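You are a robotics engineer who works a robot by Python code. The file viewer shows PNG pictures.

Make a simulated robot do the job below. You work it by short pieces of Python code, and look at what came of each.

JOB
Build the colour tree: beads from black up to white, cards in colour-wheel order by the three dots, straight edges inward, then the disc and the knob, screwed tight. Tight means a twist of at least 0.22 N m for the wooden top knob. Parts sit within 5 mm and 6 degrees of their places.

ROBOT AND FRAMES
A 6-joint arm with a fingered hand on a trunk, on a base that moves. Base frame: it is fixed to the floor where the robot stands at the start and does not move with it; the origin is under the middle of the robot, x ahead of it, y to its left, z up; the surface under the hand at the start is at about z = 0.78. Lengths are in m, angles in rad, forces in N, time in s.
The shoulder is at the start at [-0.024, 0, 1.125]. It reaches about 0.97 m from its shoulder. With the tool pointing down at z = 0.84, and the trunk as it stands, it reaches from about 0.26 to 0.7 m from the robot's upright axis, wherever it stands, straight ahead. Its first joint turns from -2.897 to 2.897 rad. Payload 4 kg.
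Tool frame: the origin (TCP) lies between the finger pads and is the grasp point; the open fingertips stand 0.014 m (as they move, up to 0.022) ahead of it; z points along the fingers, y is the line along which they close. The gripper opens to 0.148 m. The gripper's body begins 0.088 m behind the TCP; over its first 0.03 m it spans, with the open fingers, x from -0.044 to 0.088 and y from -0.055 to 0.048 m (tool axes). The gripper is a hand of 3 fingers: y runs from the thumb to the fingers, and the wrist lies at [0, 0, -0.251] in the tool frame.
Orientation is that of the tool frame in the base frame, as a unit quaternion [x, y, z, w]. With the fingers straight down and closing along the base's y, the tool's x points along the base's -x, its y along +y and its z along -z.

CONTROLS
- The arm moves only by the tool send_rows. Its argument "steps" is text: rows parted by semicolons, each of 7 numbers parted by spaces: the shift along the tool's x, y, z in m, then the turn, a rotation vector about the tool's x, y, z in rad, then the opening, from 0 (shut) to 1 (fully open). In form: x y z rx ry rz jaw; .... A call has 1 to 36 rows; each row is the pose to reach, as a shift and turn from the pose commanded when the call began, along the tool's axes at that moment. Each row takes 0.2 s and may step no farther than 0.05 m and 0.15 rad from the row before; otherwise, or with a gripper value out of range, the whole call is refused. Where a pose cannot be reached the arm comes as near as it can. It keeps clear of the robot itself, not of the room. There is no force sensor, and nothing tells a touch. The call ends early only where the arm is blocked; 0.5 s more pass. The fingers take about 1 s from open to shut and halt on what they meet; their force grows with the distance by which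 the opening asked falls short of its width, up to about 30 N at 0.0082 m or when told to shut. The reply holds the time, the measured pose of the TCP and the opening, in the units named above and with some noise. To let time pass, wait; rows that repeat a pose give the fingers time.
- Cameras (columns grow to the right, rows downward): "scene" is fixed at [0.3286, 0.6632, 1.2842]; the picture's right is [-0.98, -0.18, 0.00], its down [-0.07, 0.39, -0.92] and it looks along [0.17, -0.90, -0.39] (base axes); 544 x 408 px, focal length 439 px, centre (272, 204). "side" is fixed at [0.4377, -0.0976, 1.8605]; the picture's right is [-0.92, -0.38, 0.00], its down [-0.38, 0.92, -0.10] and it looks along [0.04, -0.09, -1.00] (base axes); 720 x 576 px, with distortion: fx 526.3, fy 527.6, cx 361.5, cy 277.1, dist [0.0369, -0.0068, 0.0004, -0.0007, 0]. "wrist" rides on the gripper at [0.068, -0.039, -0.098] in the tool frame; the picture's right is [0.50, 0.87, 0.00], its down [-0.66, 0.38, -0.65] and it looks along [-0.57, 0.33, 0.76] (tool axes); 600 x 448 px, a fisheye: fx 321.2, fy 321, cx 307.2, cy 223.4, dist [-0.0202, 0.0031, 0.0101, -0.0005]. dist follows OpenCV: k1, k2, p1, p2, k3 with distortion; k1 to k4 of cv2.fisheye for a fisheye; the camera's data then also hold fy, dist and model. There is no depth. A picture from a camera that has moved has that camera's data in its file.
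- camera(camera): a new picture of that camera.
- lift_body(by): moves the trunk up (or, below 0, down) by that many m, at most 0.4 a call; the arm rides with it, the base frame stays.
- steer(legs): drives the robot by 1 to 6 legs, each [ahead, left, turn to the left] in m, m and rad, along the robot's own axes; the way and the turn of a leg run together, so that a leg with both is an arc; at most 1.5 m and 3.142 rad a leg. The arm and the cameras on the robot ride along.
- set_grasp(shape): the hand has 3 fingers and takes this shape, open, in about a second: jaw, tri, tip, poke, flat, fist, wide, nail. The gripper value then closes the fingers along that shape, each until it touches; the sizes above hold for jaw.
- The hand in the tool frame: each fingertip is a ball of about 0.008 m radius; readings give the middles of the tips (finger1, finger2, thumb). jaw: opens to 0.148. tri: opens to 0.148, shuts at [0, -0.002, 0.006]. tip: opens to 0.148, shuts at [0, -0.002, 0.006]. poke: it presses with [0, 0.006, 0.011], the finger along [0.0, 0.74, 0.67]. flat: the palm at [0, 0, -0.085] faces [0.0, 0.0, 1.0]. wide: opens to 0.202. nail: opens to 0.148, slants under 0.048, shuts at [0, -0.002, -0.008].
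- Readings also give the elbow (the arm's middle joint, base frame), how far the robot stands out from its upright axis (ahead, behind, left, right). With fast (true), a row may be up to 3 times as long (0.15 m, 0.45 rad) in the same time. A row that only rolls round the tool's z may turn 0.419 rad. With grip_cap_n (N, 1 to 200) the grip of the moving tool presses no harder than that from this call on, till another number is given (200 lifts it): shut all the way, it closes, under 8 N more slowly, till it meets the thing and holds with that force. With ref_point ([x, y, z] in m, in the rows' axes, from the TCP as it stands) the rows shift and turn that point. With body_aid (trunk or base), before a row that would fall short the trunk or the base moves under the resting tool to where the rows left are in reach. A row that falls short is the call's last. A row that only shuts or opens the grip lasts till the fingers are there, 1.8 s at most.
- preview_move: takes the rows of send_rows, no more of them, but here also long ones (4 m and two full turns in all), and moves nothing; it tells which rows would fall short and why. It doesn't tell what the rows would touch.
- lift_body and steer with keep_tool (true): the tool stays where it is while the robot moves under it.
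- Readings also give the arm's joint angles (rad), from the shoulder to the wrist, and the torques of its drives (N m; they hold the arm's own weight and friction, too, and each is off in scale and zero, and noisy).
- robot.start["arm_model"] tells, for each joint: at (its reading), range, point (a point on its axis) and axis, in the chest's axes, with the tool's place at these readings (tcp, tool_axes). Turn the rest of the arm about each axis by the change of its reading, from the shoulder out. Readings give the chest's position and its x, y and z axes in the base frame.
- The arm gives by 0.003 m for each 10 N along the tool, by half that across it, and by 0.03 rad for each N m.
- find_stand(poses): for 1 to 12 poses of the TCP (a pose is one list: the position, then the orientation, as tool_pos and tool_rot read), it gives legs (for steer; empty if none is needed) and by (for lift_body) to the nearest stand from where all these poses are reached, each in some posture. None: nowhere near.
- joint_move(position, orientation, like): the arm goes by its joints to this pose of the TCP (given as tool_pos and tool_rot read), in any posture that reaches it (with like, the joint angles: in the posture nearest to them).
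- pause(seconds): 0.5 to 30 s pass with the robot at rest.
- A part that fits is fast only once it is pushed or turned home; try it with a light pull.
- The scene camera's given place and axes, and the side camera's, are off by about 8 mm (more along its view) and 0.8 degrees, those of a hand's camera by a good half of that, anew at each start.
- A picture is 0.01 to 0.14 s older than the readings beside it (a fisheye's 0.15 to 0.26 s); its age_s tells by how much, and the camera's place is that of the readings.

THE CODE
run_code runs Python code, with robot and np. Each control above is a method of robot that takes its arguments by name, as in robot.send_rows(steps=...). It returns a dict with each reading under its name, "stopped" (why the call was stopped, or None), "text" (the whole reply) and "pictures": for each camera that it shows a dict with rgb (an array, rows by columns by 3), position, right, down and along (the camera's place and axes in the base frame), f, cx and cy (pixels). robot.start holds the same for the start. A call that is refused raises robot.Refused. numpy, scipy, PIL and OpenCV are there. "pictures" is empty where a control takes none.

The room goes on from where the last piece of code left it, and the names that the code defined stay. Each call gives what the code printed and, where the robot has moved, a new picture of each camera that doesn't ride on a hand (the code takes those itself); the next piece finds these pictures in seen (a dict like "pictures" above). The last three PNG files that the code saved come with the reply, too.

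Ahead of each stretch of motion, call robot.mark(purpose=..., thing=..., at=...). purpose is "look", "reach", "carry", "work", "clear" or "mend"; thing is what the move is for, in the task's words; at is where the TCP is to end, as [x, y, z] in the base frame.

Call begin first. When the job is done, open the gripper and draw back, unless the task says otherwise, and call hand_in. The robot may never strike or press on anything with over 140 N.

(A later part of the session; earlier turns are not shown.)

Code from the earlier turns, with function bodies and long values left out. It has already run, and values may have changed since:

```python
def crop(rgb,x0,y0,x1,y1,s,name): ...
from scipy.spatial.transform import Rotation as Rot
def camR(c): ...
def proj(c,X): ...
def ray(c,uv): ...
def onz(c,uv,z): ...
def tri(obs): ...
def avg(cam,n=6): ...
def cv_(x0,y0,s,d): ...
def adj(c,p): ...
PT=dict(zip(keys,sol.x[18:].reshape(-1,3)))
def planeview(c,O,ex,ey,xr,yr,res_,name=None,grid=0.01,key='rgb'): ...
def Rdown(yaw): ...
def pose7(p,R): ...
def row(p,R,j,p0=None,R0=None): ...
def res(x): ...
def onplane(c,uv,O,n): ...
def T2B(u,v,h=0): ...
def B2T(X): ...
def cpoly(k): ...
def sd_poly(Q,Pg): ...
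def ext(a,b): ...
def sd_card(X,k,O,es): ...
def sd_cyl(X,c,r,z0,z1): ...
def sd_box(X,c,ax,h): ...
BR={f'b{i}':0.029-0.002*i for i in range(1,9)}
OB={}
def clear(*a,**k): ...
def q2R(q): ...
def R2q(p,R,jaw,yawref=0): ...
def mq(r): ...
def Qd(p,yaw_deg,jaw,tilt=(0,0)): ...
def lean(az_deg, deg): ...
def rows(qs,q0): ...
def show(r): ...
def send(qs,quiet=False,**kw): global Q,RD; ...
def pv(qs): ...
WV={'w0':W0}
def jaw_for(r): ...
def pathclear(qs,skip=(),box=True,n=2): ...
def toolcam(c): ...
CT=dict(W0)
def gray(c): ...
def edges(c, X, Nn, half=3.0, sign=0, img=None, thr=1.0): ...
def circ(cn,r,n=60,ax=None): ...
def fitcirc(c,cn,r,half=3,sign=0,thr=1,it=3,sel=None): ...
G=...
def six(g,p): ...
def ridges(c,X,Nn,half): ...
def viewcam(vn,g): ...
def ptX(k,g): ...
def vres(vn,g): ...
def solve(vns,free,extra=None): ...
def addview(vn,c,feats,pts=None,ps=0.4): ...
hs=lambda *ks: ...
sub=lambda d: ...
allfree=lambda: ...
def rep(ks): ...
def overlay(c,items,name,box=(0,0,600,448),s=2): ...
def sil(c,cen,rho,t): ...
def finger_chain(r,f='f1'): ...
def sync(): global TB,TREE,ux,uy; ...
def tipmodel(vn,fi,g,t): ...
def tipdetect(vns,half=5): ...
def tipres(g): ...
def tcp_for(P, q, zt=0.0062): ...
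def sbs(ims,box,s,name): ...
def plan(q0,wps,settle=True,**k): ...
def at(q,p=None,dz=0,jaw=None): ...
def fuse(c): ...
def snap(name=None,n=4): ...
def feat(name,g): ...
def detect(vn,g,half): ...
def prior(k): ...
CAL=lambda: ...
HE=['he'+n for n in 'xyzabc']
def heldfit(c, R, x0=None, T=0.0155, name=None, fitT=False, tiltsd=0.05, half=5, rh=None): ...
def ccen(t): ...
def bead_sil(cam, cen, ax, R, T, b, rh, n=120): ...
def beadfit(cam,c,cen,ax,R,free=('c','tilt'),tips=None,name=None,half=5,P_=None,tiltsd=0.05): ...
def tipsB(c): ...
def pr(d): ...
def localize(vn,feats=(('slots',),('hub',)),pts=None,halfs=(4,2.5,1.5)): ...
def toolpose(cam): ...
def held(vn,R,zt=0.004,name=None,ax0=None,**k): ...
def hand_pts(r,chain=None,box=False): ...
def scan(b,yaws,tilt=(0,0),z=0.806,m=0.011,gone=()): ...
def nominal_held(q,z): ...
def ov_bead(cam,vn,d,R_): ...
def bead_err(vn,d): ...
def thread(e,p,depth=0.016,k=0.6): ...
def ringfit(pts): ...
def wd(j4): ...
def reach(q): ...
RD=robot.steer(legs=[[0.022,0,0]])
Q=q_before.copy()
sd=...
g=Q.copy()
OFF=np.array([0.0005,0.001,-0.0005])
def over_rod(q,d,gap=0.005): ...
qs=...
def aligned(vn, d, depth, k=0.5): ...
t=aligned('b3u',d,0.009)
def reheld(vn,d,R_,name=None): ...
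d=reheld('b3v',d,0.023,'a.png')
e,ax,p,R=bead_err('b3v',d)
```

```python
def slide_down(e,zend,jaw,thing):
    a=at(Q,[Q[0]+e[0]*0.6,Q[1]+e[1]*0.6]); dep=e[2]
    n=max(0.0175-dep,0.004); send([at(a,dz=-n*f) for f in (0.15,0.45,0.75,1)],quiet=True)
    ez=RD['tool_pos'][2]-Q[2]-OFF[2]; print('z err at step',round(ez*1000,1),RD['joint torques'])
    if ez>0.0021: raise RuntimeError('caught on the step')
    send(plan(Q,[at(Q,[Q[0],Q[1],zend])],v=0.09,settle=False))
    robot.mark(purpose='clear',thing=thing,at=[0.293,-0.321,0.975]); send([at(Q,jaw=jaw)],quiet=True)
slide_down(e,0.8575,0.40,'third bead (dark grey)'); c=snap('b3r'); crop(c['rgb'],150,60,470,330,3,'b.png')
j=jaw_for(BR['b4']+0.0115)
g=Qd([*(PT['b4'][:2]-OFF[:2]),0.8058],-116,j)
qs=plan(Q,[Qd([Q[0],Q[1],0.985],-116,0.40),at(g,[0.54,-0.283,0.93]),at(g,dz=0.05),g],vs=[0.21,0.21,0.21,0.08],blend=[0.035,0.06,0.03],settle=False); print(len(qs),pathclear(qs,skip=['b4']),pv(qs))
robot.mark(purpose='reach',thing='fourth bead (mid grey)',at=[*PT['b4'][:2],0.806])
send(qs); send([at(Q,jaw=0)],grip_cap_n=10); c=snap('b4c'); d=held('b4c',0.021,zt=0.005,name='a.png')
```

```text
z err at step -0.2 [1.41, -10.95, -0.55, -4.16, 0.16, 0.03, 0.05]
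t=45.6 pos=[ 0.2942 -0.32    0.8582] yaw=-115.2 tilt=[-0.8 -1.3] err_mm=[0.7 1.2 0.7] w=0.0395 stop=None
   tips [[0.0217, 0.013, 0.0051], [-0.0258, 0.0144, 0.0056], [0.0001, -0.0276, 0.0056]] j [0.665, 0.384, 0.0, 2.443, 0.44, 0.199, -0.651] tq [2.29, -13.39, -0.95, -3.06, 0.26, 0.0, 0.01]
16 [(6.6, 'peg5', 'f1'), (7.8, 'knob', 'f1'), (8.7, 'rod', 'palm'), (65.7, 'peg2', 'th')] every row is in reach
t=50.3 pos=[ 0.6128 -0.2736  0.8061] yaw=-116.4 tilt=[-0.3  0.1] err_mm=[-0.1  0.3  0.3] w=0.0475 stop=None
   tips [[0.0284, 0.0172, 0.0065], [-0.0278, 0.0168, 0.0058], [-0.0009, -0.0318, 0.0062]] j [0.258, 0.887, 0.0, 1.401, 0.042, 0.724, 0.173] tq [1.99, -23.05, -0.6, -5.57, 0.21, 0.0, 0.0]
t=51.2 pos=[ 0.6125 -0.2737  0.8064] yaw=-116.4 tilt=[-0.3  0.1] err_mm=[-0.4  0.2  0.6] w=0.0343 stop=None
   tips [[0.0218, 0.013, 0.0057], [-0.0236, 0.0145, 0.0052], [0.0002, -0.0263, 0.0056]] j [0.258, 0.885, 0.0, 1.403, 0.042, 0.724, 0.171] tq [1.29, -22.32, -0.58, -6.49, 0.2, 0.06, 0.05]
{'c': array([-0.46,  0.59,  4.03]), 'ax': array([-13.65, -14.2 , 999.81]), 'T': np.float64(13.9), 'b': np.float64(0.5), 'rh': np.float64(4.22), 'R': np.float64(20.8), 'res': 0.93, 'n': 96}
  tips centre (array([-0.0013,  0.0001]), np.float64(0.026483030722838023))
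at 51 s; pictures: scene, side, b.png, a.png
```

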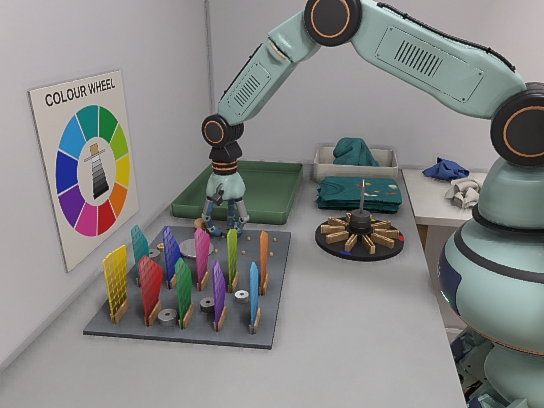

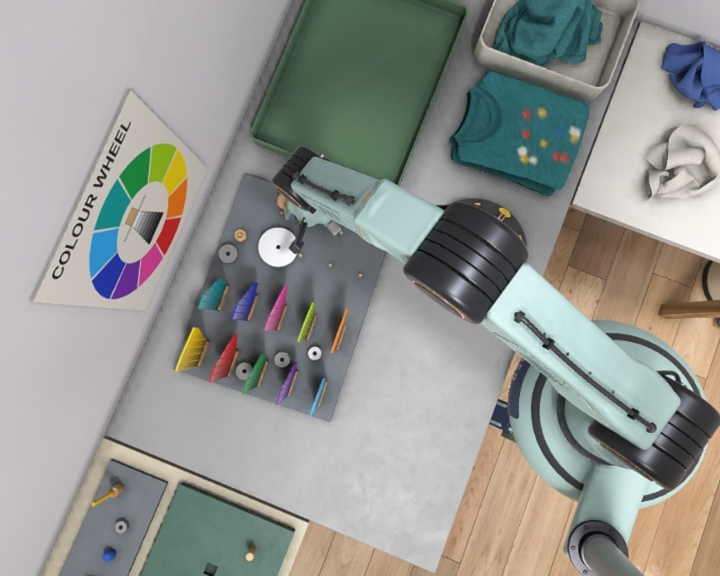

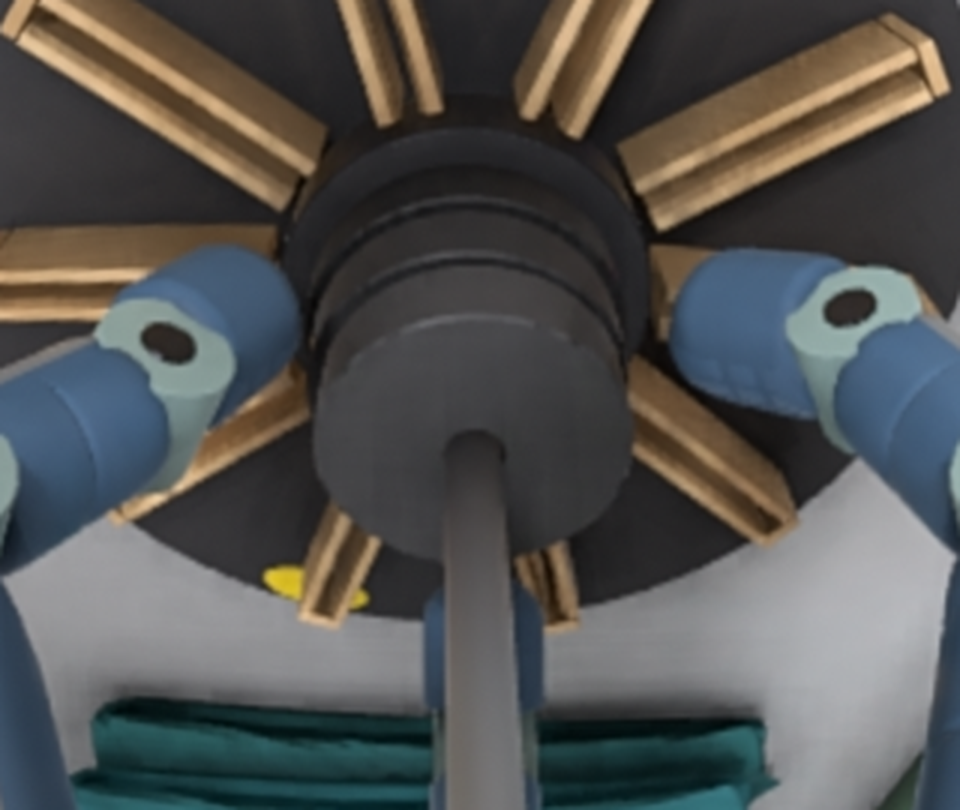

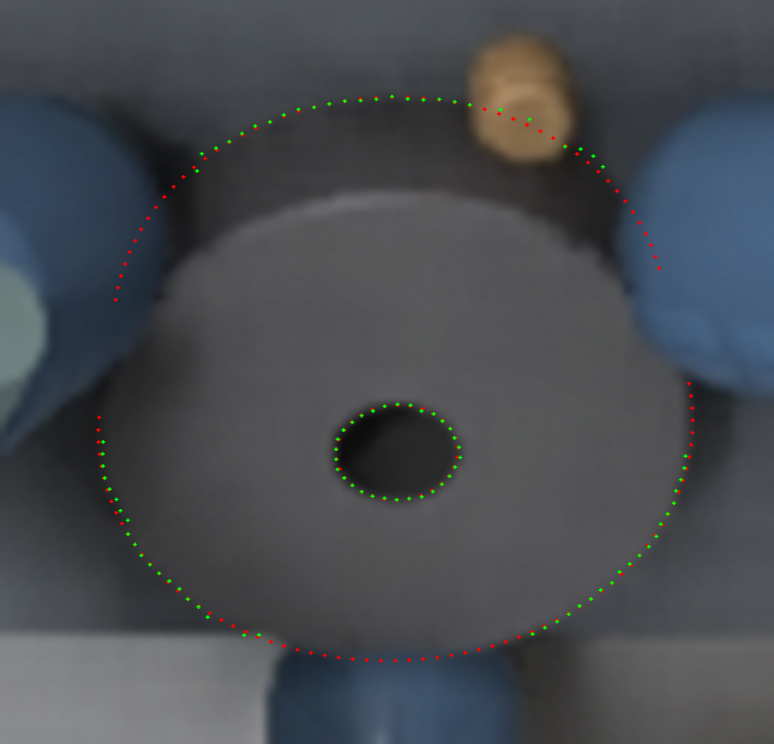

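```python
OFF=np.array([0.0004,0.001,-0.0003])
def start_on_rod(b,zt=0.004):
    global d,e
    snap(b+'u'); localize(b+'u'); d=held(b+'u',BR[b],zt=zt,name='a.png'); e,ax,p,R=bead_err(b+'u',d)
    if np.hypot(*e[:2])>0.005 or d['n']<70 or d['res']>1.6 or np.hypot(*ax[:2])>0.09: raise RuntimeError('look first')
    t=aligned(b+'u',d,0.009)
    send(plan(Q,[at(t,dz=0.012),t],vs=[0.02,0.025],blend=0.002)); snap(b+'v'); localize(b+'v'); d=reheld(b+'v',d,BR[b],'b.png'); e,ax,p,R=bead_err(b+'v',d)
robot.mark(purpose='carry',thing='fourth bead (mid grey)',at=[0.293,-0.321,0.867]); OB.pop('b4')
d['ax']=np.array([0,0,1.]); t=over_rod(Q,d)
qs=plan(Q,[at(Q,dz=0.075),at(t,[0.40,-0.305,0.975]),at(t,dz=0.022),t],vs=[0.12,0.21,0.21,0.05],blend=[0.03,0.06,0.018]); print(len(qs),pathclear(qs),pv(qs))
send(qs); start_on_rod('b4')
```

```text
15 [(4.9, 'rod', 'f1'), (6.4, 'peg5', 'f1'), (13.8, 'knob', 'f1'), (80.8, 'peg2', 'th')] every row is in reach
t=54.6 pos=[ 0.2918 -0.3191  0.9592] yaw=-116.4 tilt=[-0.3  0.1] err_mm=[ 0.3  3.1 -0.1] w=0.0348 stop=None
   tips [[0.0206, 0.0118, 0.0048], [-0.0226, 0.0126, 0.0058], [0.0, -0.0248, 0.0058]] j [0.693, 0.093, 0.0, 2.396, 0.152, 0.553, -0.36] tq [0.79, -10.21, -0.98, -5.48, 0.05, 0.12, 0.15]
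loc b4u 186 0.17 [-0.06  0.09  0.41 -0.38 -0.16  0.05]
{'c': array([-0.66,  0.3 ,  2.28]), 'ax': array([  9.82,   3.48, 999.95]), 'T': np.float64(13.9), 'b': np.float64(0.5), 'rh': np.float64(4.22), 'R': np.float64(20.8), 'res': 0.54, 'n': 91}
  tips centre (array([-0.0012, -0.    ]), np.float64(0.02481770980274449))
rod-bottom mm [ 0.45 -2.   -7.77] bead tilt deg [0.38 0.04] tool [ 0.2917 -0.3191  0.96  ] tool-cmd [0.21 3.05 0.71]
t=55.7 pos=[ 0.2919 -0.3208  0.9428] yaw=-116.2 tilt=[-0.5  0.5] err_mm=[-0.1  2.3 -0.2] w=0.0343 stop=None
   tips [[0.0207, 0.012, 0.0064], [-0.0226, 0.0126, 0.0058], [0.0, -0.0248, 0.0058]] j [0.686, 0.141, 0.0, 2.398, 0.15, 0.506, -0.354] tq [2.06, -11.23, -1.45, -5.03, 0.16, 0.01, 0.05]
loc b4v 168 0.17 [-0.21  0.38  1.22 -0.42  0.21 -0.86]
{'c': array([-0.7 ,  0.33,  2.41]), 'ax': array([  4.86,  -2.38, 999.99]), 'T': np.float64(13.9), 'b': np.float64(0.5), 'rh': np.float64(4.22), 'R': np.float64(20.8), 'res': 0.94, 'n': 93}
rod-bottom mm [ 0.76 -0.61  8.31] bead tilt deg [-0.48 -0.11] tool [ 0.2916 -0.3204  0.944 ] tool-cmd [-0.33  2.71  1.02]
at 56 s; pictures: scene, side, a.png, b.png
```

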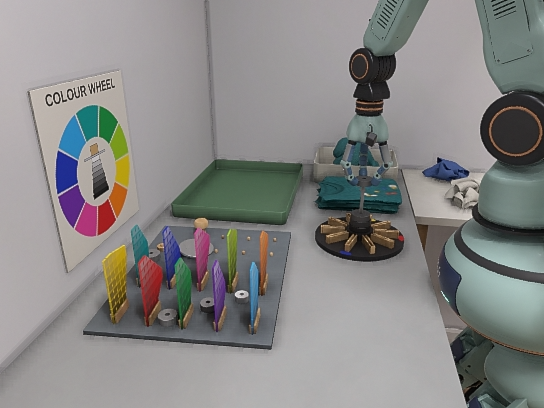

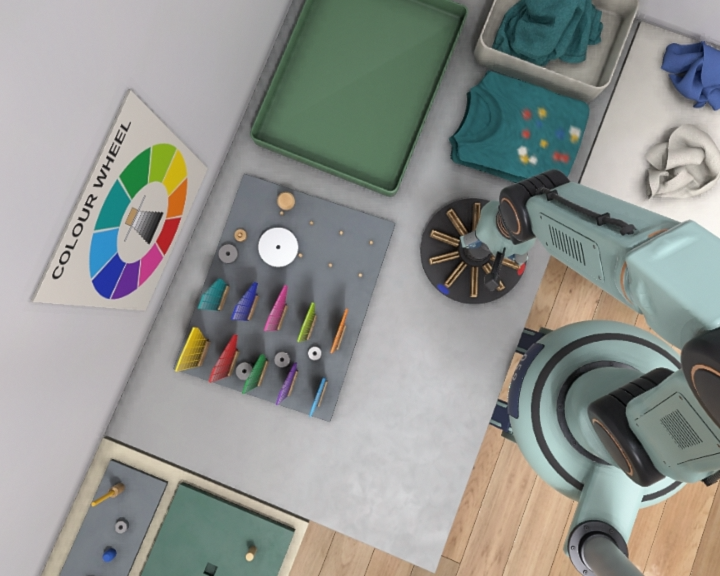

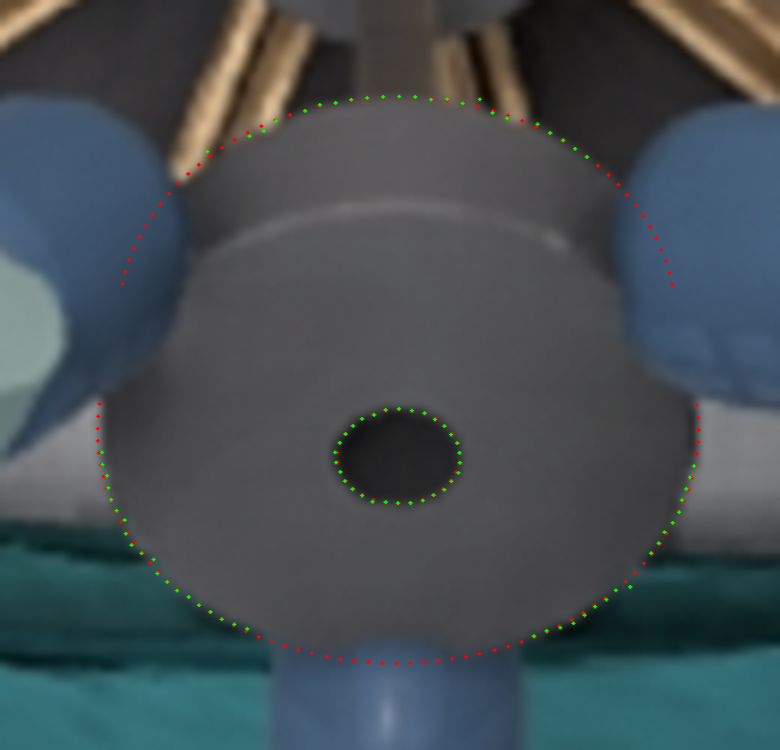

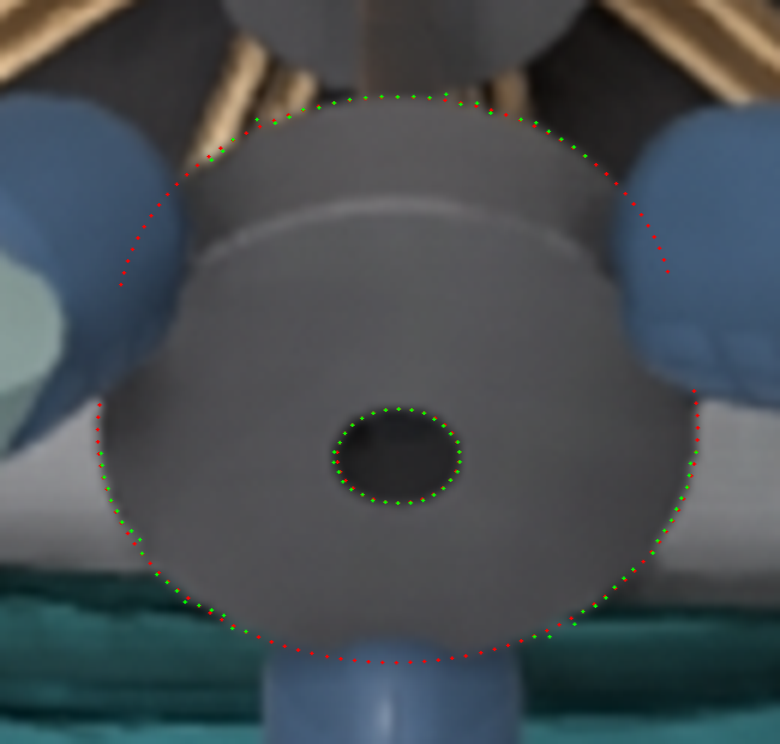

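```python
def slide_down(vn,zend,jaw,thing):
    p,R=toolpose(viewcam(vn,G)); cr=e[:2]+0.35*(p-Q[:3]-OFF)[:2]; a=at(Q,Q[:2]+cr); dep=e[2]
    n=max(0.0175-dep,0.004); send([at(a,dz=-n*f) for f in (0.12,0.35,0.6,0.8,1)],quiet=True)
    ez=RD['tool_pos'][2]-Q[2]-OFF[2]; print('z err at step',round(ez*1000,1),RD['joint torques'])
    if ez>0.0022: raise RuntimeError('caught on the step')
    if zend<Q[2]-0.001: send(plan(Q,[at(Q,[Q[0],Q[1],zend])],v=0.08,settle=False))
    robot.mark(purpose='clear',thing=thing,at=[0.293,-0.321,0.975]); send([at(Q,jaw=jaw)],quiet=True)
seat=lambda n,d: G['zh']+0.014*n+d['c'][2]+0.0007
print(seat(4,d)); slide_down('b4v',seat(4,d),0.36,'fourth bead (mid grey)'); c=snap('b4r'); crop(c['rgb'],150,60,470,330,3,'b.png')
OB['wall']=lambda X:0.838-X[:,0]
scan('b5',range(-170,45,3),lean(180,2),z=0.807)
for tl in (0,1,2): print(reach(Qd([*PT['b5'][:2],0.807],0,0,lean(180,tl))))
```

```text
0.8669042028326538
z err at step 0.1 [1.38, -11.19, -0.81, -4.67, 0.28, 0.06, 0.01]
t=58.4 pos=[ 0.2931 -0.3227  0.8672] yaw=-116.2 tilt=[-0.5  0.5] err_mm=[0.6 0.4 0.3] w=0.0323 stop=None
   tips [[0.019, 0.0093, 0.0048], [-0.0201, 0.0105, 0.0051], [0.0, -0.0234, 0.0064]] j [0.667, 0.363, 0.0, 2.417, 0.269, 0.269, -0.461] tq [2.11, -13.18, -0.84, -2.64, 0.22, 0.05, 0.07]
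b5 [(43, 12.3, 'stand', 'th'), (40, 10.7, 'stand', 'th'), (-65, 10.6, 'teal', 'f1'), (-80, 10.2, 'blue', 'cam'), (-68, 9.3, 'blue', 'cam'), (-83, 9.2, 'stand', 'f2'), (37, 9.2, 'stand', 'th'), (-77, 8.5, 'blue', 'cam')]
0.7177236410096265
0.7133670142248685
0.70901935646969
at 59 s; pictures: scene, side, b.png
```

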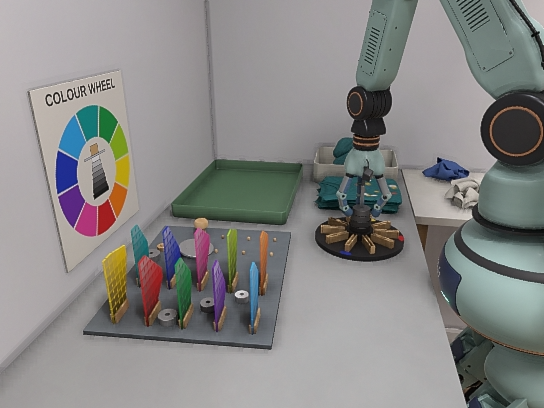

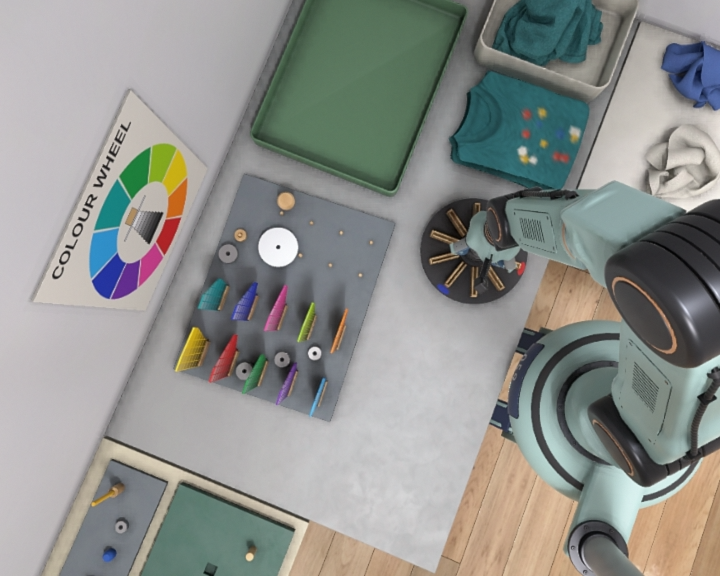

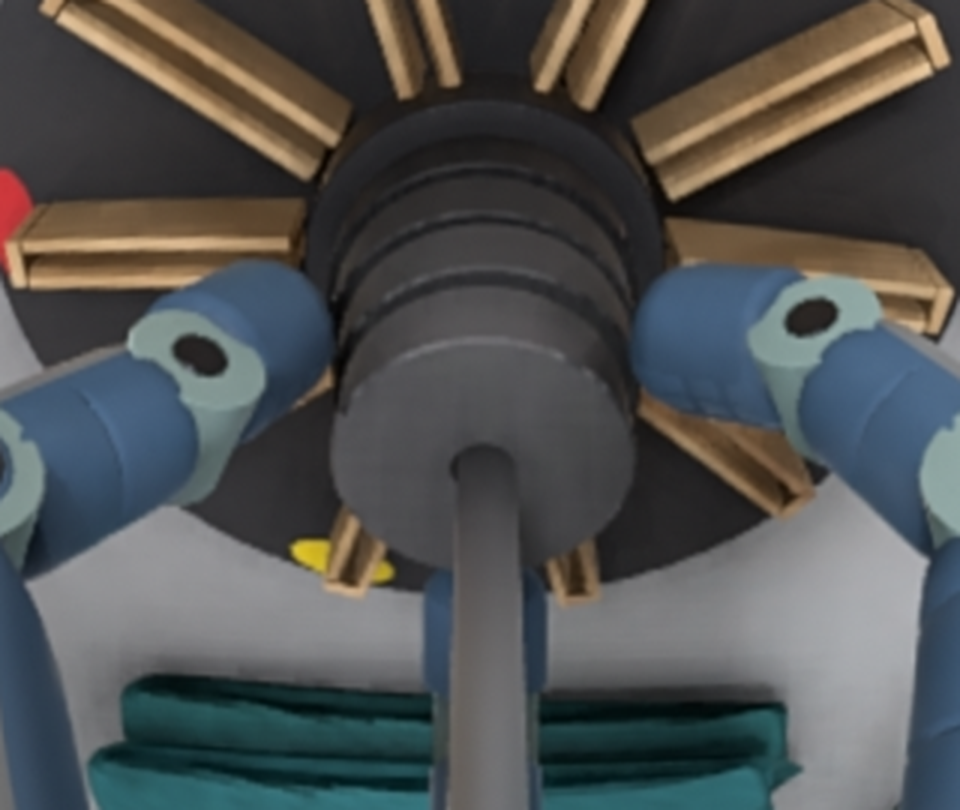

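```python
j=jaw_for(BR['b5']+0.0115)
g=Qd([0,0,0.8066],-66,j,lean(180,1.5)); g[:2]=tcp_for(PT['b5'],g)[:2]-OFF[:2]
hv=at(g,[g[0]-0.002,g[1]-0.008,0.85])
qs=plan(Q,[Qd([Q[0],Q[1],0.985],-110,0.36),at(hv,[0.68,-0.19,0.935]),hv],vs=[0.21,0.21,0.15],blend=[0.035,0.06]); print(len(qs),pathclear(qs),pv(qs))
robot.mark(purpose='reach',thing='fifth bead (grey)',at=[*PT['b5'][:2],0.806])
send(qs); c=snap('b5h'); crop(c['rgb'],0,0,600,448,2,'a.png')
```

```text
19 [(14.7, 'teal', 'f1'), (18.4, 'rod', 'palm'), (31.6, 'b5', 'f1'), (35.3, 'disc', 'th')] every row is in reach
t=63.7 pos=[ 0.7492 -0.1367  0.848 ] yaw=-66.2 tilt=[-0.2 -1.4] err_mm=[-0.7  0.1 -2. ] w=0.0443 stop=None
   tips [[0.0256, 0.0152, 0.005], [-0.0261, 0.0147, 0.0057], [-0.0001, -0.0307, 0.0061]] j [0.023, 1.166, 0.0, 0.644, -0.002, 1.175, -0.438] tq [1.05, -26.59, -0.8, -7.67, 0.25, 0.0, 0.13]
at 64 s; pictures: scene, side, a.png
```

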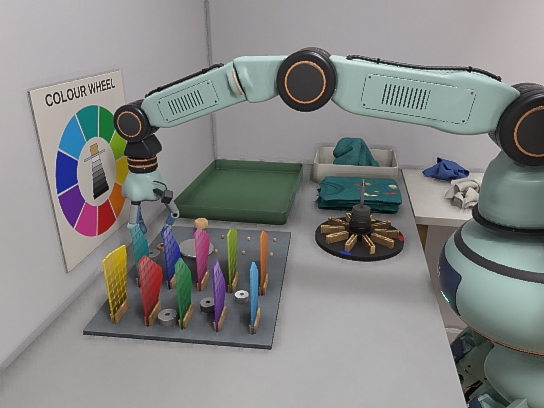

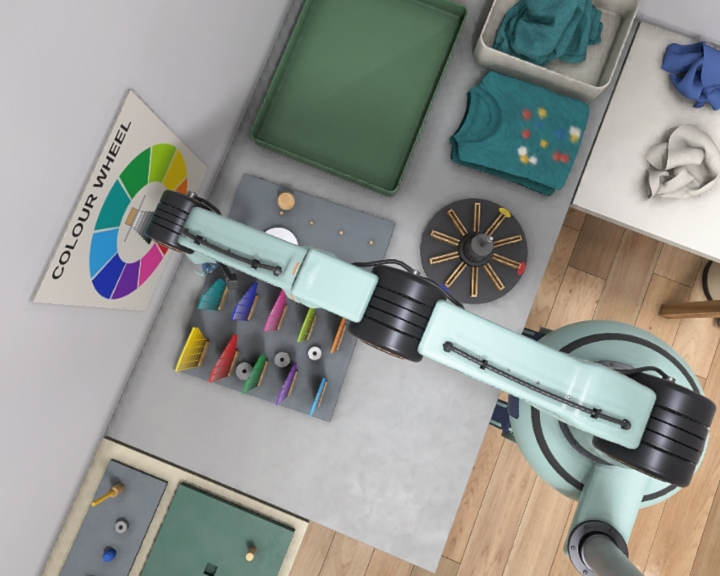

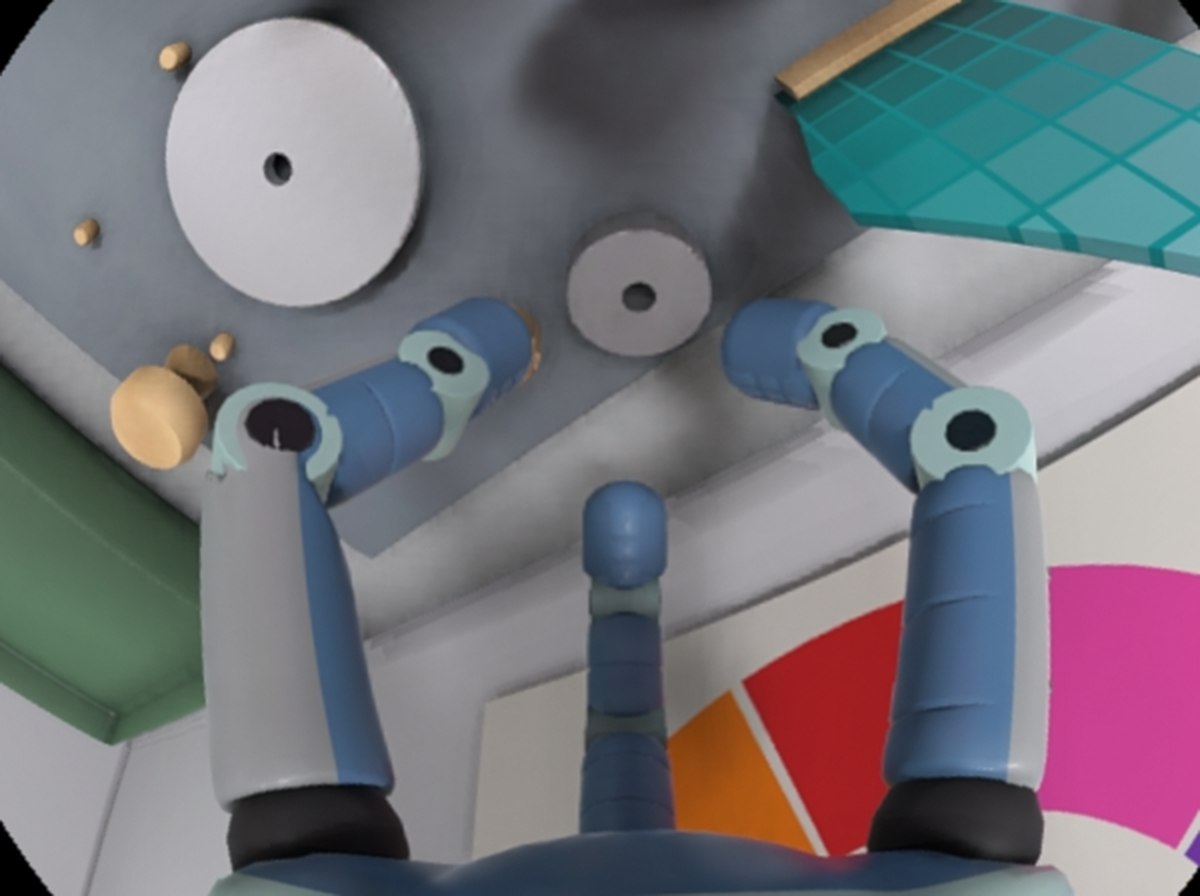

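```python
addview('b5h',WV['b5h'],hs('b5'),cv_(0,0,2,dict(b5=(639,297),disc=(278,169),A=(372,557))))
KEY=['S1','C1','w0','w1','b1h','b1t','b1u','b2h','b1w','b2u','b2r','b3h','b3u','b4u','b5h']
def calib(vns):
    global sd
    fr=[k for k in CAL() if k[-2:-1]!='_' or k[:-2] in vns]; sd=solve(vns,fr)
for half in (2.5,1.2): detect('b5h',G,half); calib(KEY)
rep(['tx','ty','tth','zs','zb','zrod','b5x','b5y','PAz','PBz']+HE); print((six(G,'b5h_')*1000).round(1))
d=beadfit(viewcam('b5h',G),WV['b5h'],ptX('b5',G),[0,0,-1],BR['b5'],free=('R','T'),tips=tipsB(WV['b5h'])); pr(d)
sync(); [OB.pop(k,None) for k in ('b1','b2','b3','b4')]
g=Q.copy(); g[2]=0.8072; g[:2]=tcp_for(PT['b5'],g)[:2]-[0,0.0006]
qs=plan(Q,[at(g,dz=0.02),g],v=0.08,blend=0.015,settle=False); pc=pathclear(qs,skip=['b5']); print(pc,pv(qs))
assert pc[0][0]>5
send(np.vstack([qs,at(g,jaw=0)]),grip_cap_n=10); c=snap('b5c'); d=held('b5c',0.019,zt=0.005,name='c.png')
```

```text
tx=292.63±0.30 ty=-322.49±0.30 tth=15.00±1.10 zs=810.43±2.24 zb=802.26±2.22 zrod=937.88±2.23 b5x=750.43±0.56 b5y=-129.40±0.48 PAz=786.50±2.32 PBz=786.87±2.24 hex=-2.70±0.36 hey=-0.33±1.47 hez=-5.15±1.65 hea=-5.08±0.95 heb=5.42±0.97 hec=-1.66±0.99
[ 1.2  0.6  0.1  0.4 -1.8  1.6]
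{'c': array([ 750.46, -129.38,  802.26]), 'ax': array([   -0.,     0., -1000.]), 'T': np.float64(14.66), 'b': np.float64(0.5), 'rh': np.float64(4.22), 'R': np.float64(18.8), 'res': 0.52, 'n': 134}
scale 1.0067216816263085 rot 0.18326079618839725 dz 0.00025592684457564907
[(10.2, 'blue', 'cam'), (11.5, 'teal', 'f1'), (16.1, 'stand', 'th'), (29.3, 'disc', 'th')] every row is in reach
t=66.0 pos=[ 0.7497 -0.1306  0.8056] yaw=-66.2 tilt=[-0.3 -1.5] err_mm=[-0.6 -0.6 -1.6] w=0.0323 stop=None
   tips [[0.0223, 0.0115, 0.0057], [-0.021, 0.0127, 0.0046], [0.0, -0.0225, 0.0063]] j [0.016, 1.243, 0.0, 0.607, -0.002, 1.133, -0.429] tq [0.46, -26.31, -0.95, -7.67, 0.12, 0.09, 0.06]
{'c': array([-0.42,  2.15,  1.95]), 'ax': array([ -3.85, -24.11, 999.7 ]), 'T': np.float64(13.9), 'b': np.float64(0.5), 'rh': np.float64(4.22), 'R': np.float64(18.8), 'res': 0.96, 'n': 87}
  tips centre (array([0.0004, 0.0016]), np.float64(0.024080688630011244))
at 66 s; pictures: scene, side, c.png
```

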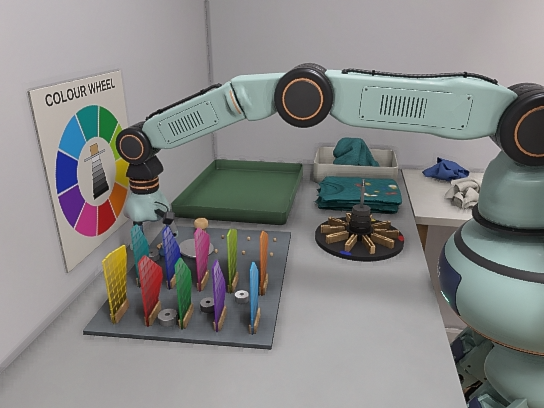

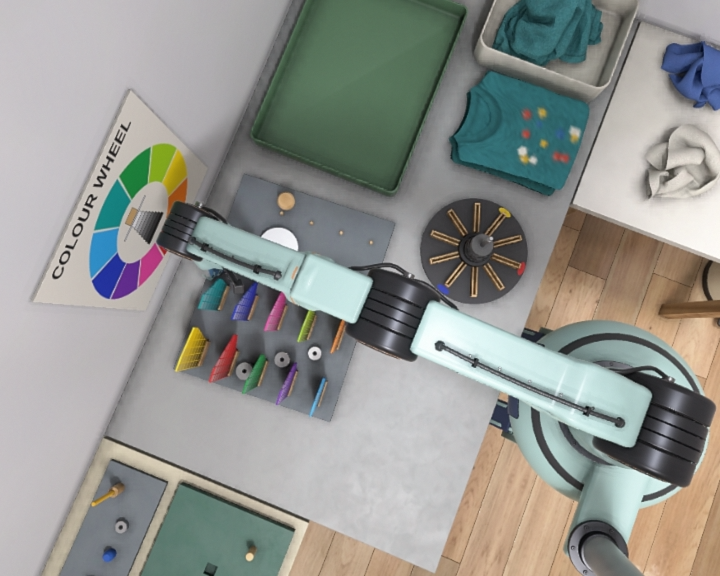

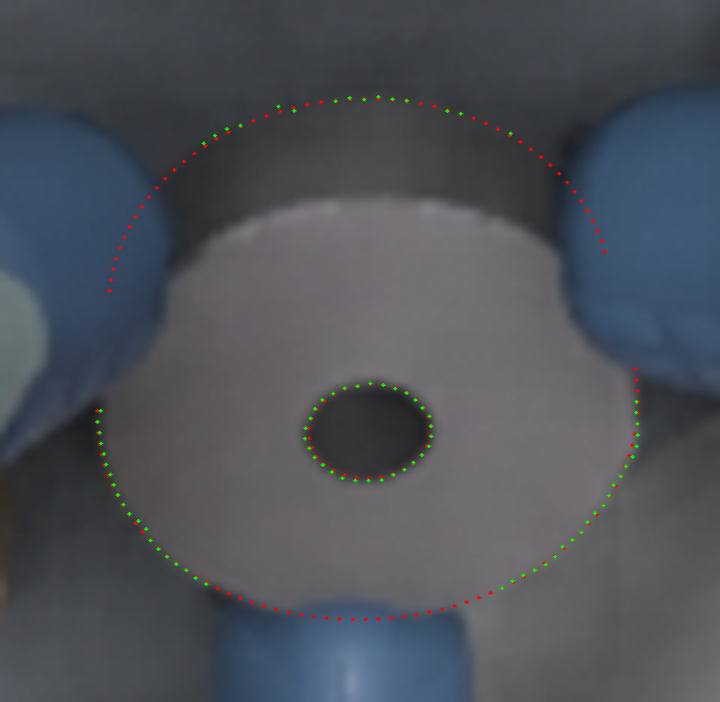

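```python
robot.mark(purpose='carry',thing='fifth bead (grey)',at=[0.293,-0.321,0.88]); OB.pop('b5')
d['ax']=np.array([0,0,1.]); d['c'][2]-=0.0015; t=Q.copy(); t[4:6]*=0.4; t=over_rod(t,d)
qs=plan(Q,[at(Q,[Q[0]-0.002,Q[1]-0.005],dz=0.045),at(Q,[0.69,-0.19,0.92]),at(t,[0.40,-0.30,0.975]),at(t,dz=0.022),t],vs=[0.10,0.21,0.21,0.21,0.05],blend=[0.02,0.05,0.06,0.018]); pc=pathclear(qs); print(len(qs),pc,pv(qs))
send(qs); start_on_rod('b5',zt=0.001)
```

```text
18 [(3.1, 'rod', 'f1'), (10.9, 'teal', 'f1'), (12.3, 'blue', 'cam'), (19.0, 'stand', 'th')] every row is in reach
t=69.8 pos=[ 0.2905 -0.3227  0.958 ] yaw=-66.0 tilt=[ 0.1 -0.7] err_mm=[0.6 1.3 0.4] w=0.0329 stop=None
   tips [[0.0205, 0.0123, 0.0049], [-0.021, 0.0127, 0.0046], [0.0001, -0.0218, 0.0049]] j [0.71, 0.098, 0.0, 2.4, 0.182, 0.541, -1.278] tq [1.18, -10.97, -1.33, -5.1, 0.11, 0.06, 0.12]
loc b5u 176 0.19 [-0.1   0.32  0.7   0.54 -0.7  -1.64]
{'c': array([-0.49,  2.18,  0.97]), 'ax': array([ 32.34, -36.53, 998.81]), 'T': np.float64(13.9), 'b': np.float64(0.5), 'rh': np.float64(4.22), 'R': np.float64(18.8), 'res': 0.56, 'n': 96}
  tips centre (array([-0.0004,  0.0016]), np.float64(0.02342856427475354))
rod-bottom mm [ 0.46 -0.76 -5.65] bead tilt deg [-1.93  0.9 ] tool [ 0.2904 -0.3224  0.9585] tool-cmd [0.49 1.6  0.86]
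t=71.1 pos=[ 0.2901 -0.3229  0.945 ] yaw=-66.2 tilt=[-0.9 -2.4] err_mm=[0.1 1.3 1.5] w=0.0328 stop=None
   tips [[0.0211, 0.013, 0.0053], [-0.0205, 0.0117, 0.0054], [0.0001, -0.0218, 0.0049]] j [0.714, 0.12, 0.0, 2.435, 0.237, 0.452, -1.337] tq [0.97, -11.07, -0.98, -4.32, 0.23, 0.01, 0.11]
loc b5v 169 0.18 [ 0.25 -0.05  0.69 -0.69 -1.24  0.36]
{'c': array([-0.45,  2.4 ,  0.98]), 'ax': array([ 26.51, -47.03, 998.54]), 'T': np.float64(13.9), 'b': np.float64(0.5), 'rh': np.float64(4.22), 'R': np.float64(18.8), 'res': 0.52, 'n': 95}
rod-bottom mm [-0.11 -0.11  7.5 ] bead tilt deg [-0.54 -0.63] tool [ 0.2905 -0.3228  0.9453] tool-cmd [0.51 1.44 1.78]
at 71 s; pictures: scene, side, a.png, b.png
```

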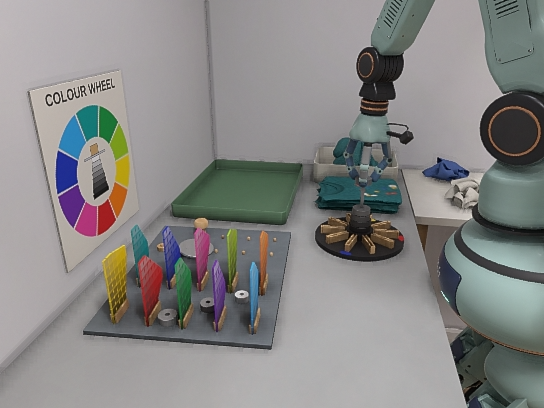

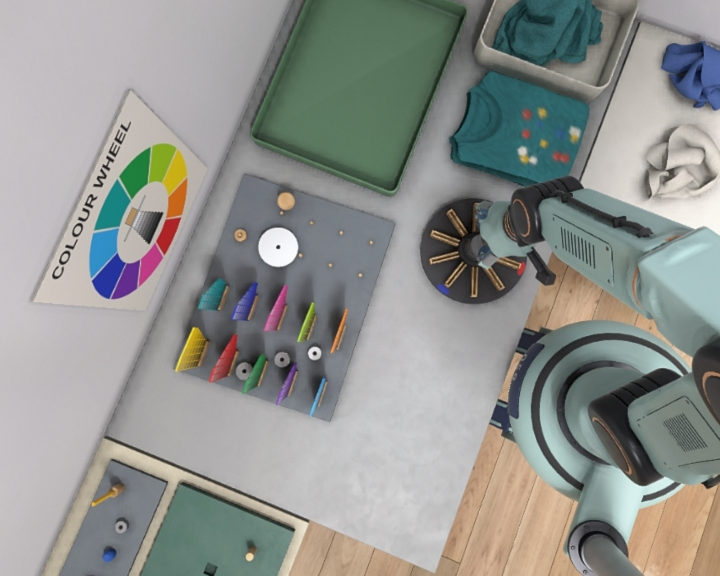

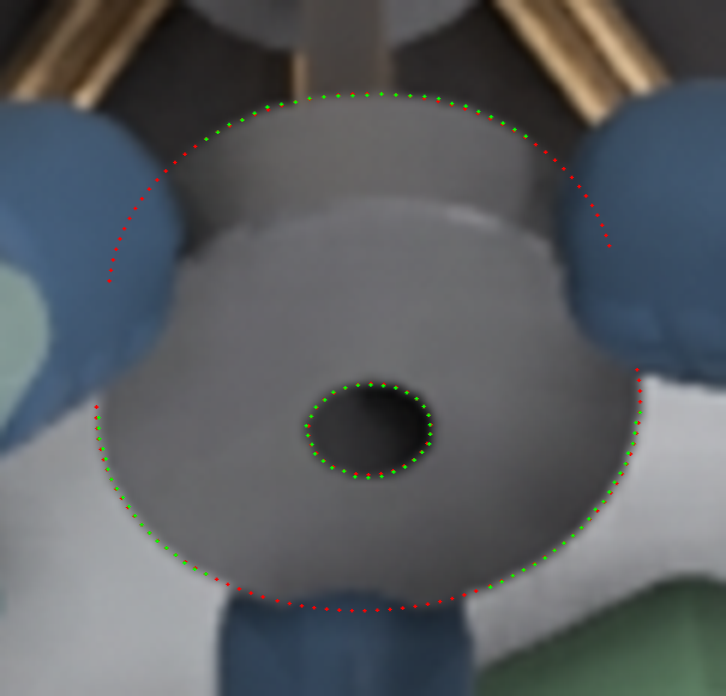

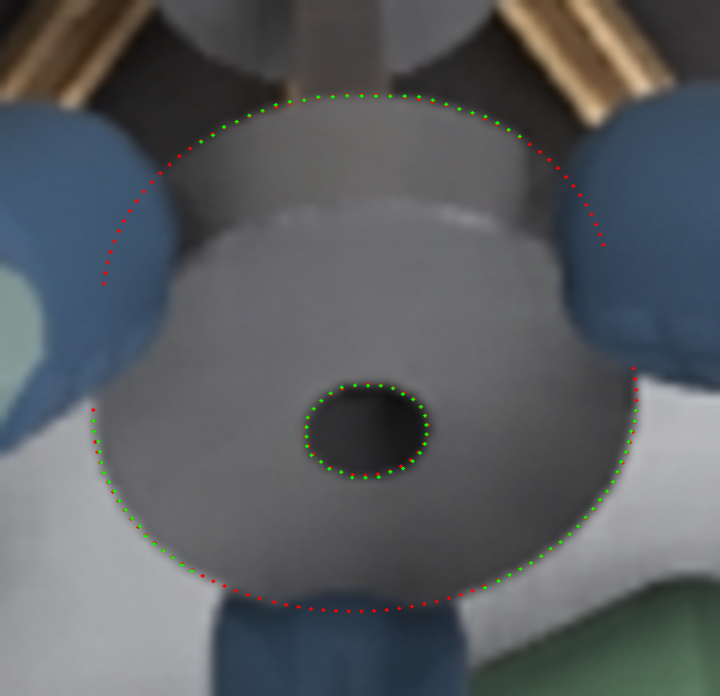

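```python
def slide_down(vn,zend,jaw,thing,shape=None):
    global RD
    p,R=toolpose(viewcam(vn,G)); cr=e[:2]+0.35*(p-Q[:3]-OFF)[:2]; a=at(Q,Q[:2]+cr); dep=e[2]
    n=max(0.0175-dep,0.004); send([at(a,dz=-n*f) for f in (0.12,0.35,0.6,0.8,1)],quiet=True)
    ez=RD['tool_pos'][2]-Q[2]-OFF[2]; print('z err at step',round(ez*1000,1),RD['joint torques'])
    if ez>0.0025: raise RuntimeError('caught on the step')
    if zend<Q[2]-0.001: send(plan(Q,[at(Q,[Q[0],Q[1],zend])],v=0.08,settle=False))
    robot.mark(purpose='clear',thing=thing,at=[0.293,-0.321,0.975])
    if shape: RD=robot.set_grasp(shape=shape); Q[6]=1.0; show(RD)
    else: send([at(Q,jaw=jaw)],quiet=True)
print(seat(5,d)); slide_down('b5v',seat(5,d),None,'fifth bead (grey)',shape='wide'); c=snap('b5r'); crop(c['rgb'],0,0,600,448,2,'a.png'); print(RD['text'])
C10=avg('scene'); crop(C10['rgb'],300,130,430,270,8,'b.png')
```

```text
0.8817974330484751
z err at step 0.2 [1.71, -11.21, -0.83, -4.88, 0.23, -0.07, 0.09]
t=73.6 pos=[ 0.292  -0.3228  0.8821] yaw=-66.1 tilt=[-0.9 -2.4] err_mm=[2.1 1.4 0.3] w=0.0329 stop=None
   tips [[0.0208, 0.0123, 0.005], [-0.0204, 0.0123, 0.005], [0.0001, -0.0218, 0.0049]] j [0.696, 0.304, 0.0, 2.457, 0.408, 0.253, -1.501] tq [1.58, -12.12, -1.23, -3.4, 0.11, 0.24, 0.1]
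t=74.5 pos=[ 0.292  -0.3226  0.8818] yaw=-66.1 tilt=[-0.9 -2.4] err_mm=[2.1 1.6 0. ] w=0.1608 stop=None
   tips [[0.0933, 0.0539, -0.009], [-0.0925, 0.0534, -0.0082], [0.0003, -0.0994, -0.0054]] j [0.696, 0.304, 0.0, 2.459, 0.41, 0.253, -1.504] tq [1.62, -12.44, -1.16, -3.41, 0.3, 0.06, 0.06]
time: 74.5
tool_pos: [0.292, -0.3226, 0.8818]
tool_rot: [0.545, 0.838, 0.005, 0.022]
grip_width: 0.1608
shape: wide
fingertips: [[0.0933, 0.0539, -0.009], [-0.0925, 0.0534, -0.0082], [0.0003, -0.0994, -0.0054]]
joint angles: [0.696, 0.304, 0.0, 2.459, 0.41, 0.253, -1.504]
joint torques: [1.62, -12.44, -1.16, -3.41, 0.3, 0.06, 0.06]
elbow: [0.1994, -0.2142, 1.4535]
trunk travel left (down, up): [-0.275, 0.042]
robot x, y, heading: [0.0604, -0.1183, -0.005]
stands out: [0.328, 0.278, 0.355, 0.279]
chest position: [0.0082, -0.1175, 1.1298]
chest axes: [[0.9912, 0.0, -0.1322], [0.0, 1.0, 0.0], [0.1322, 0.0, 0.9912]]
at 75 s; pictures: scene, side, a.png, b.png
```

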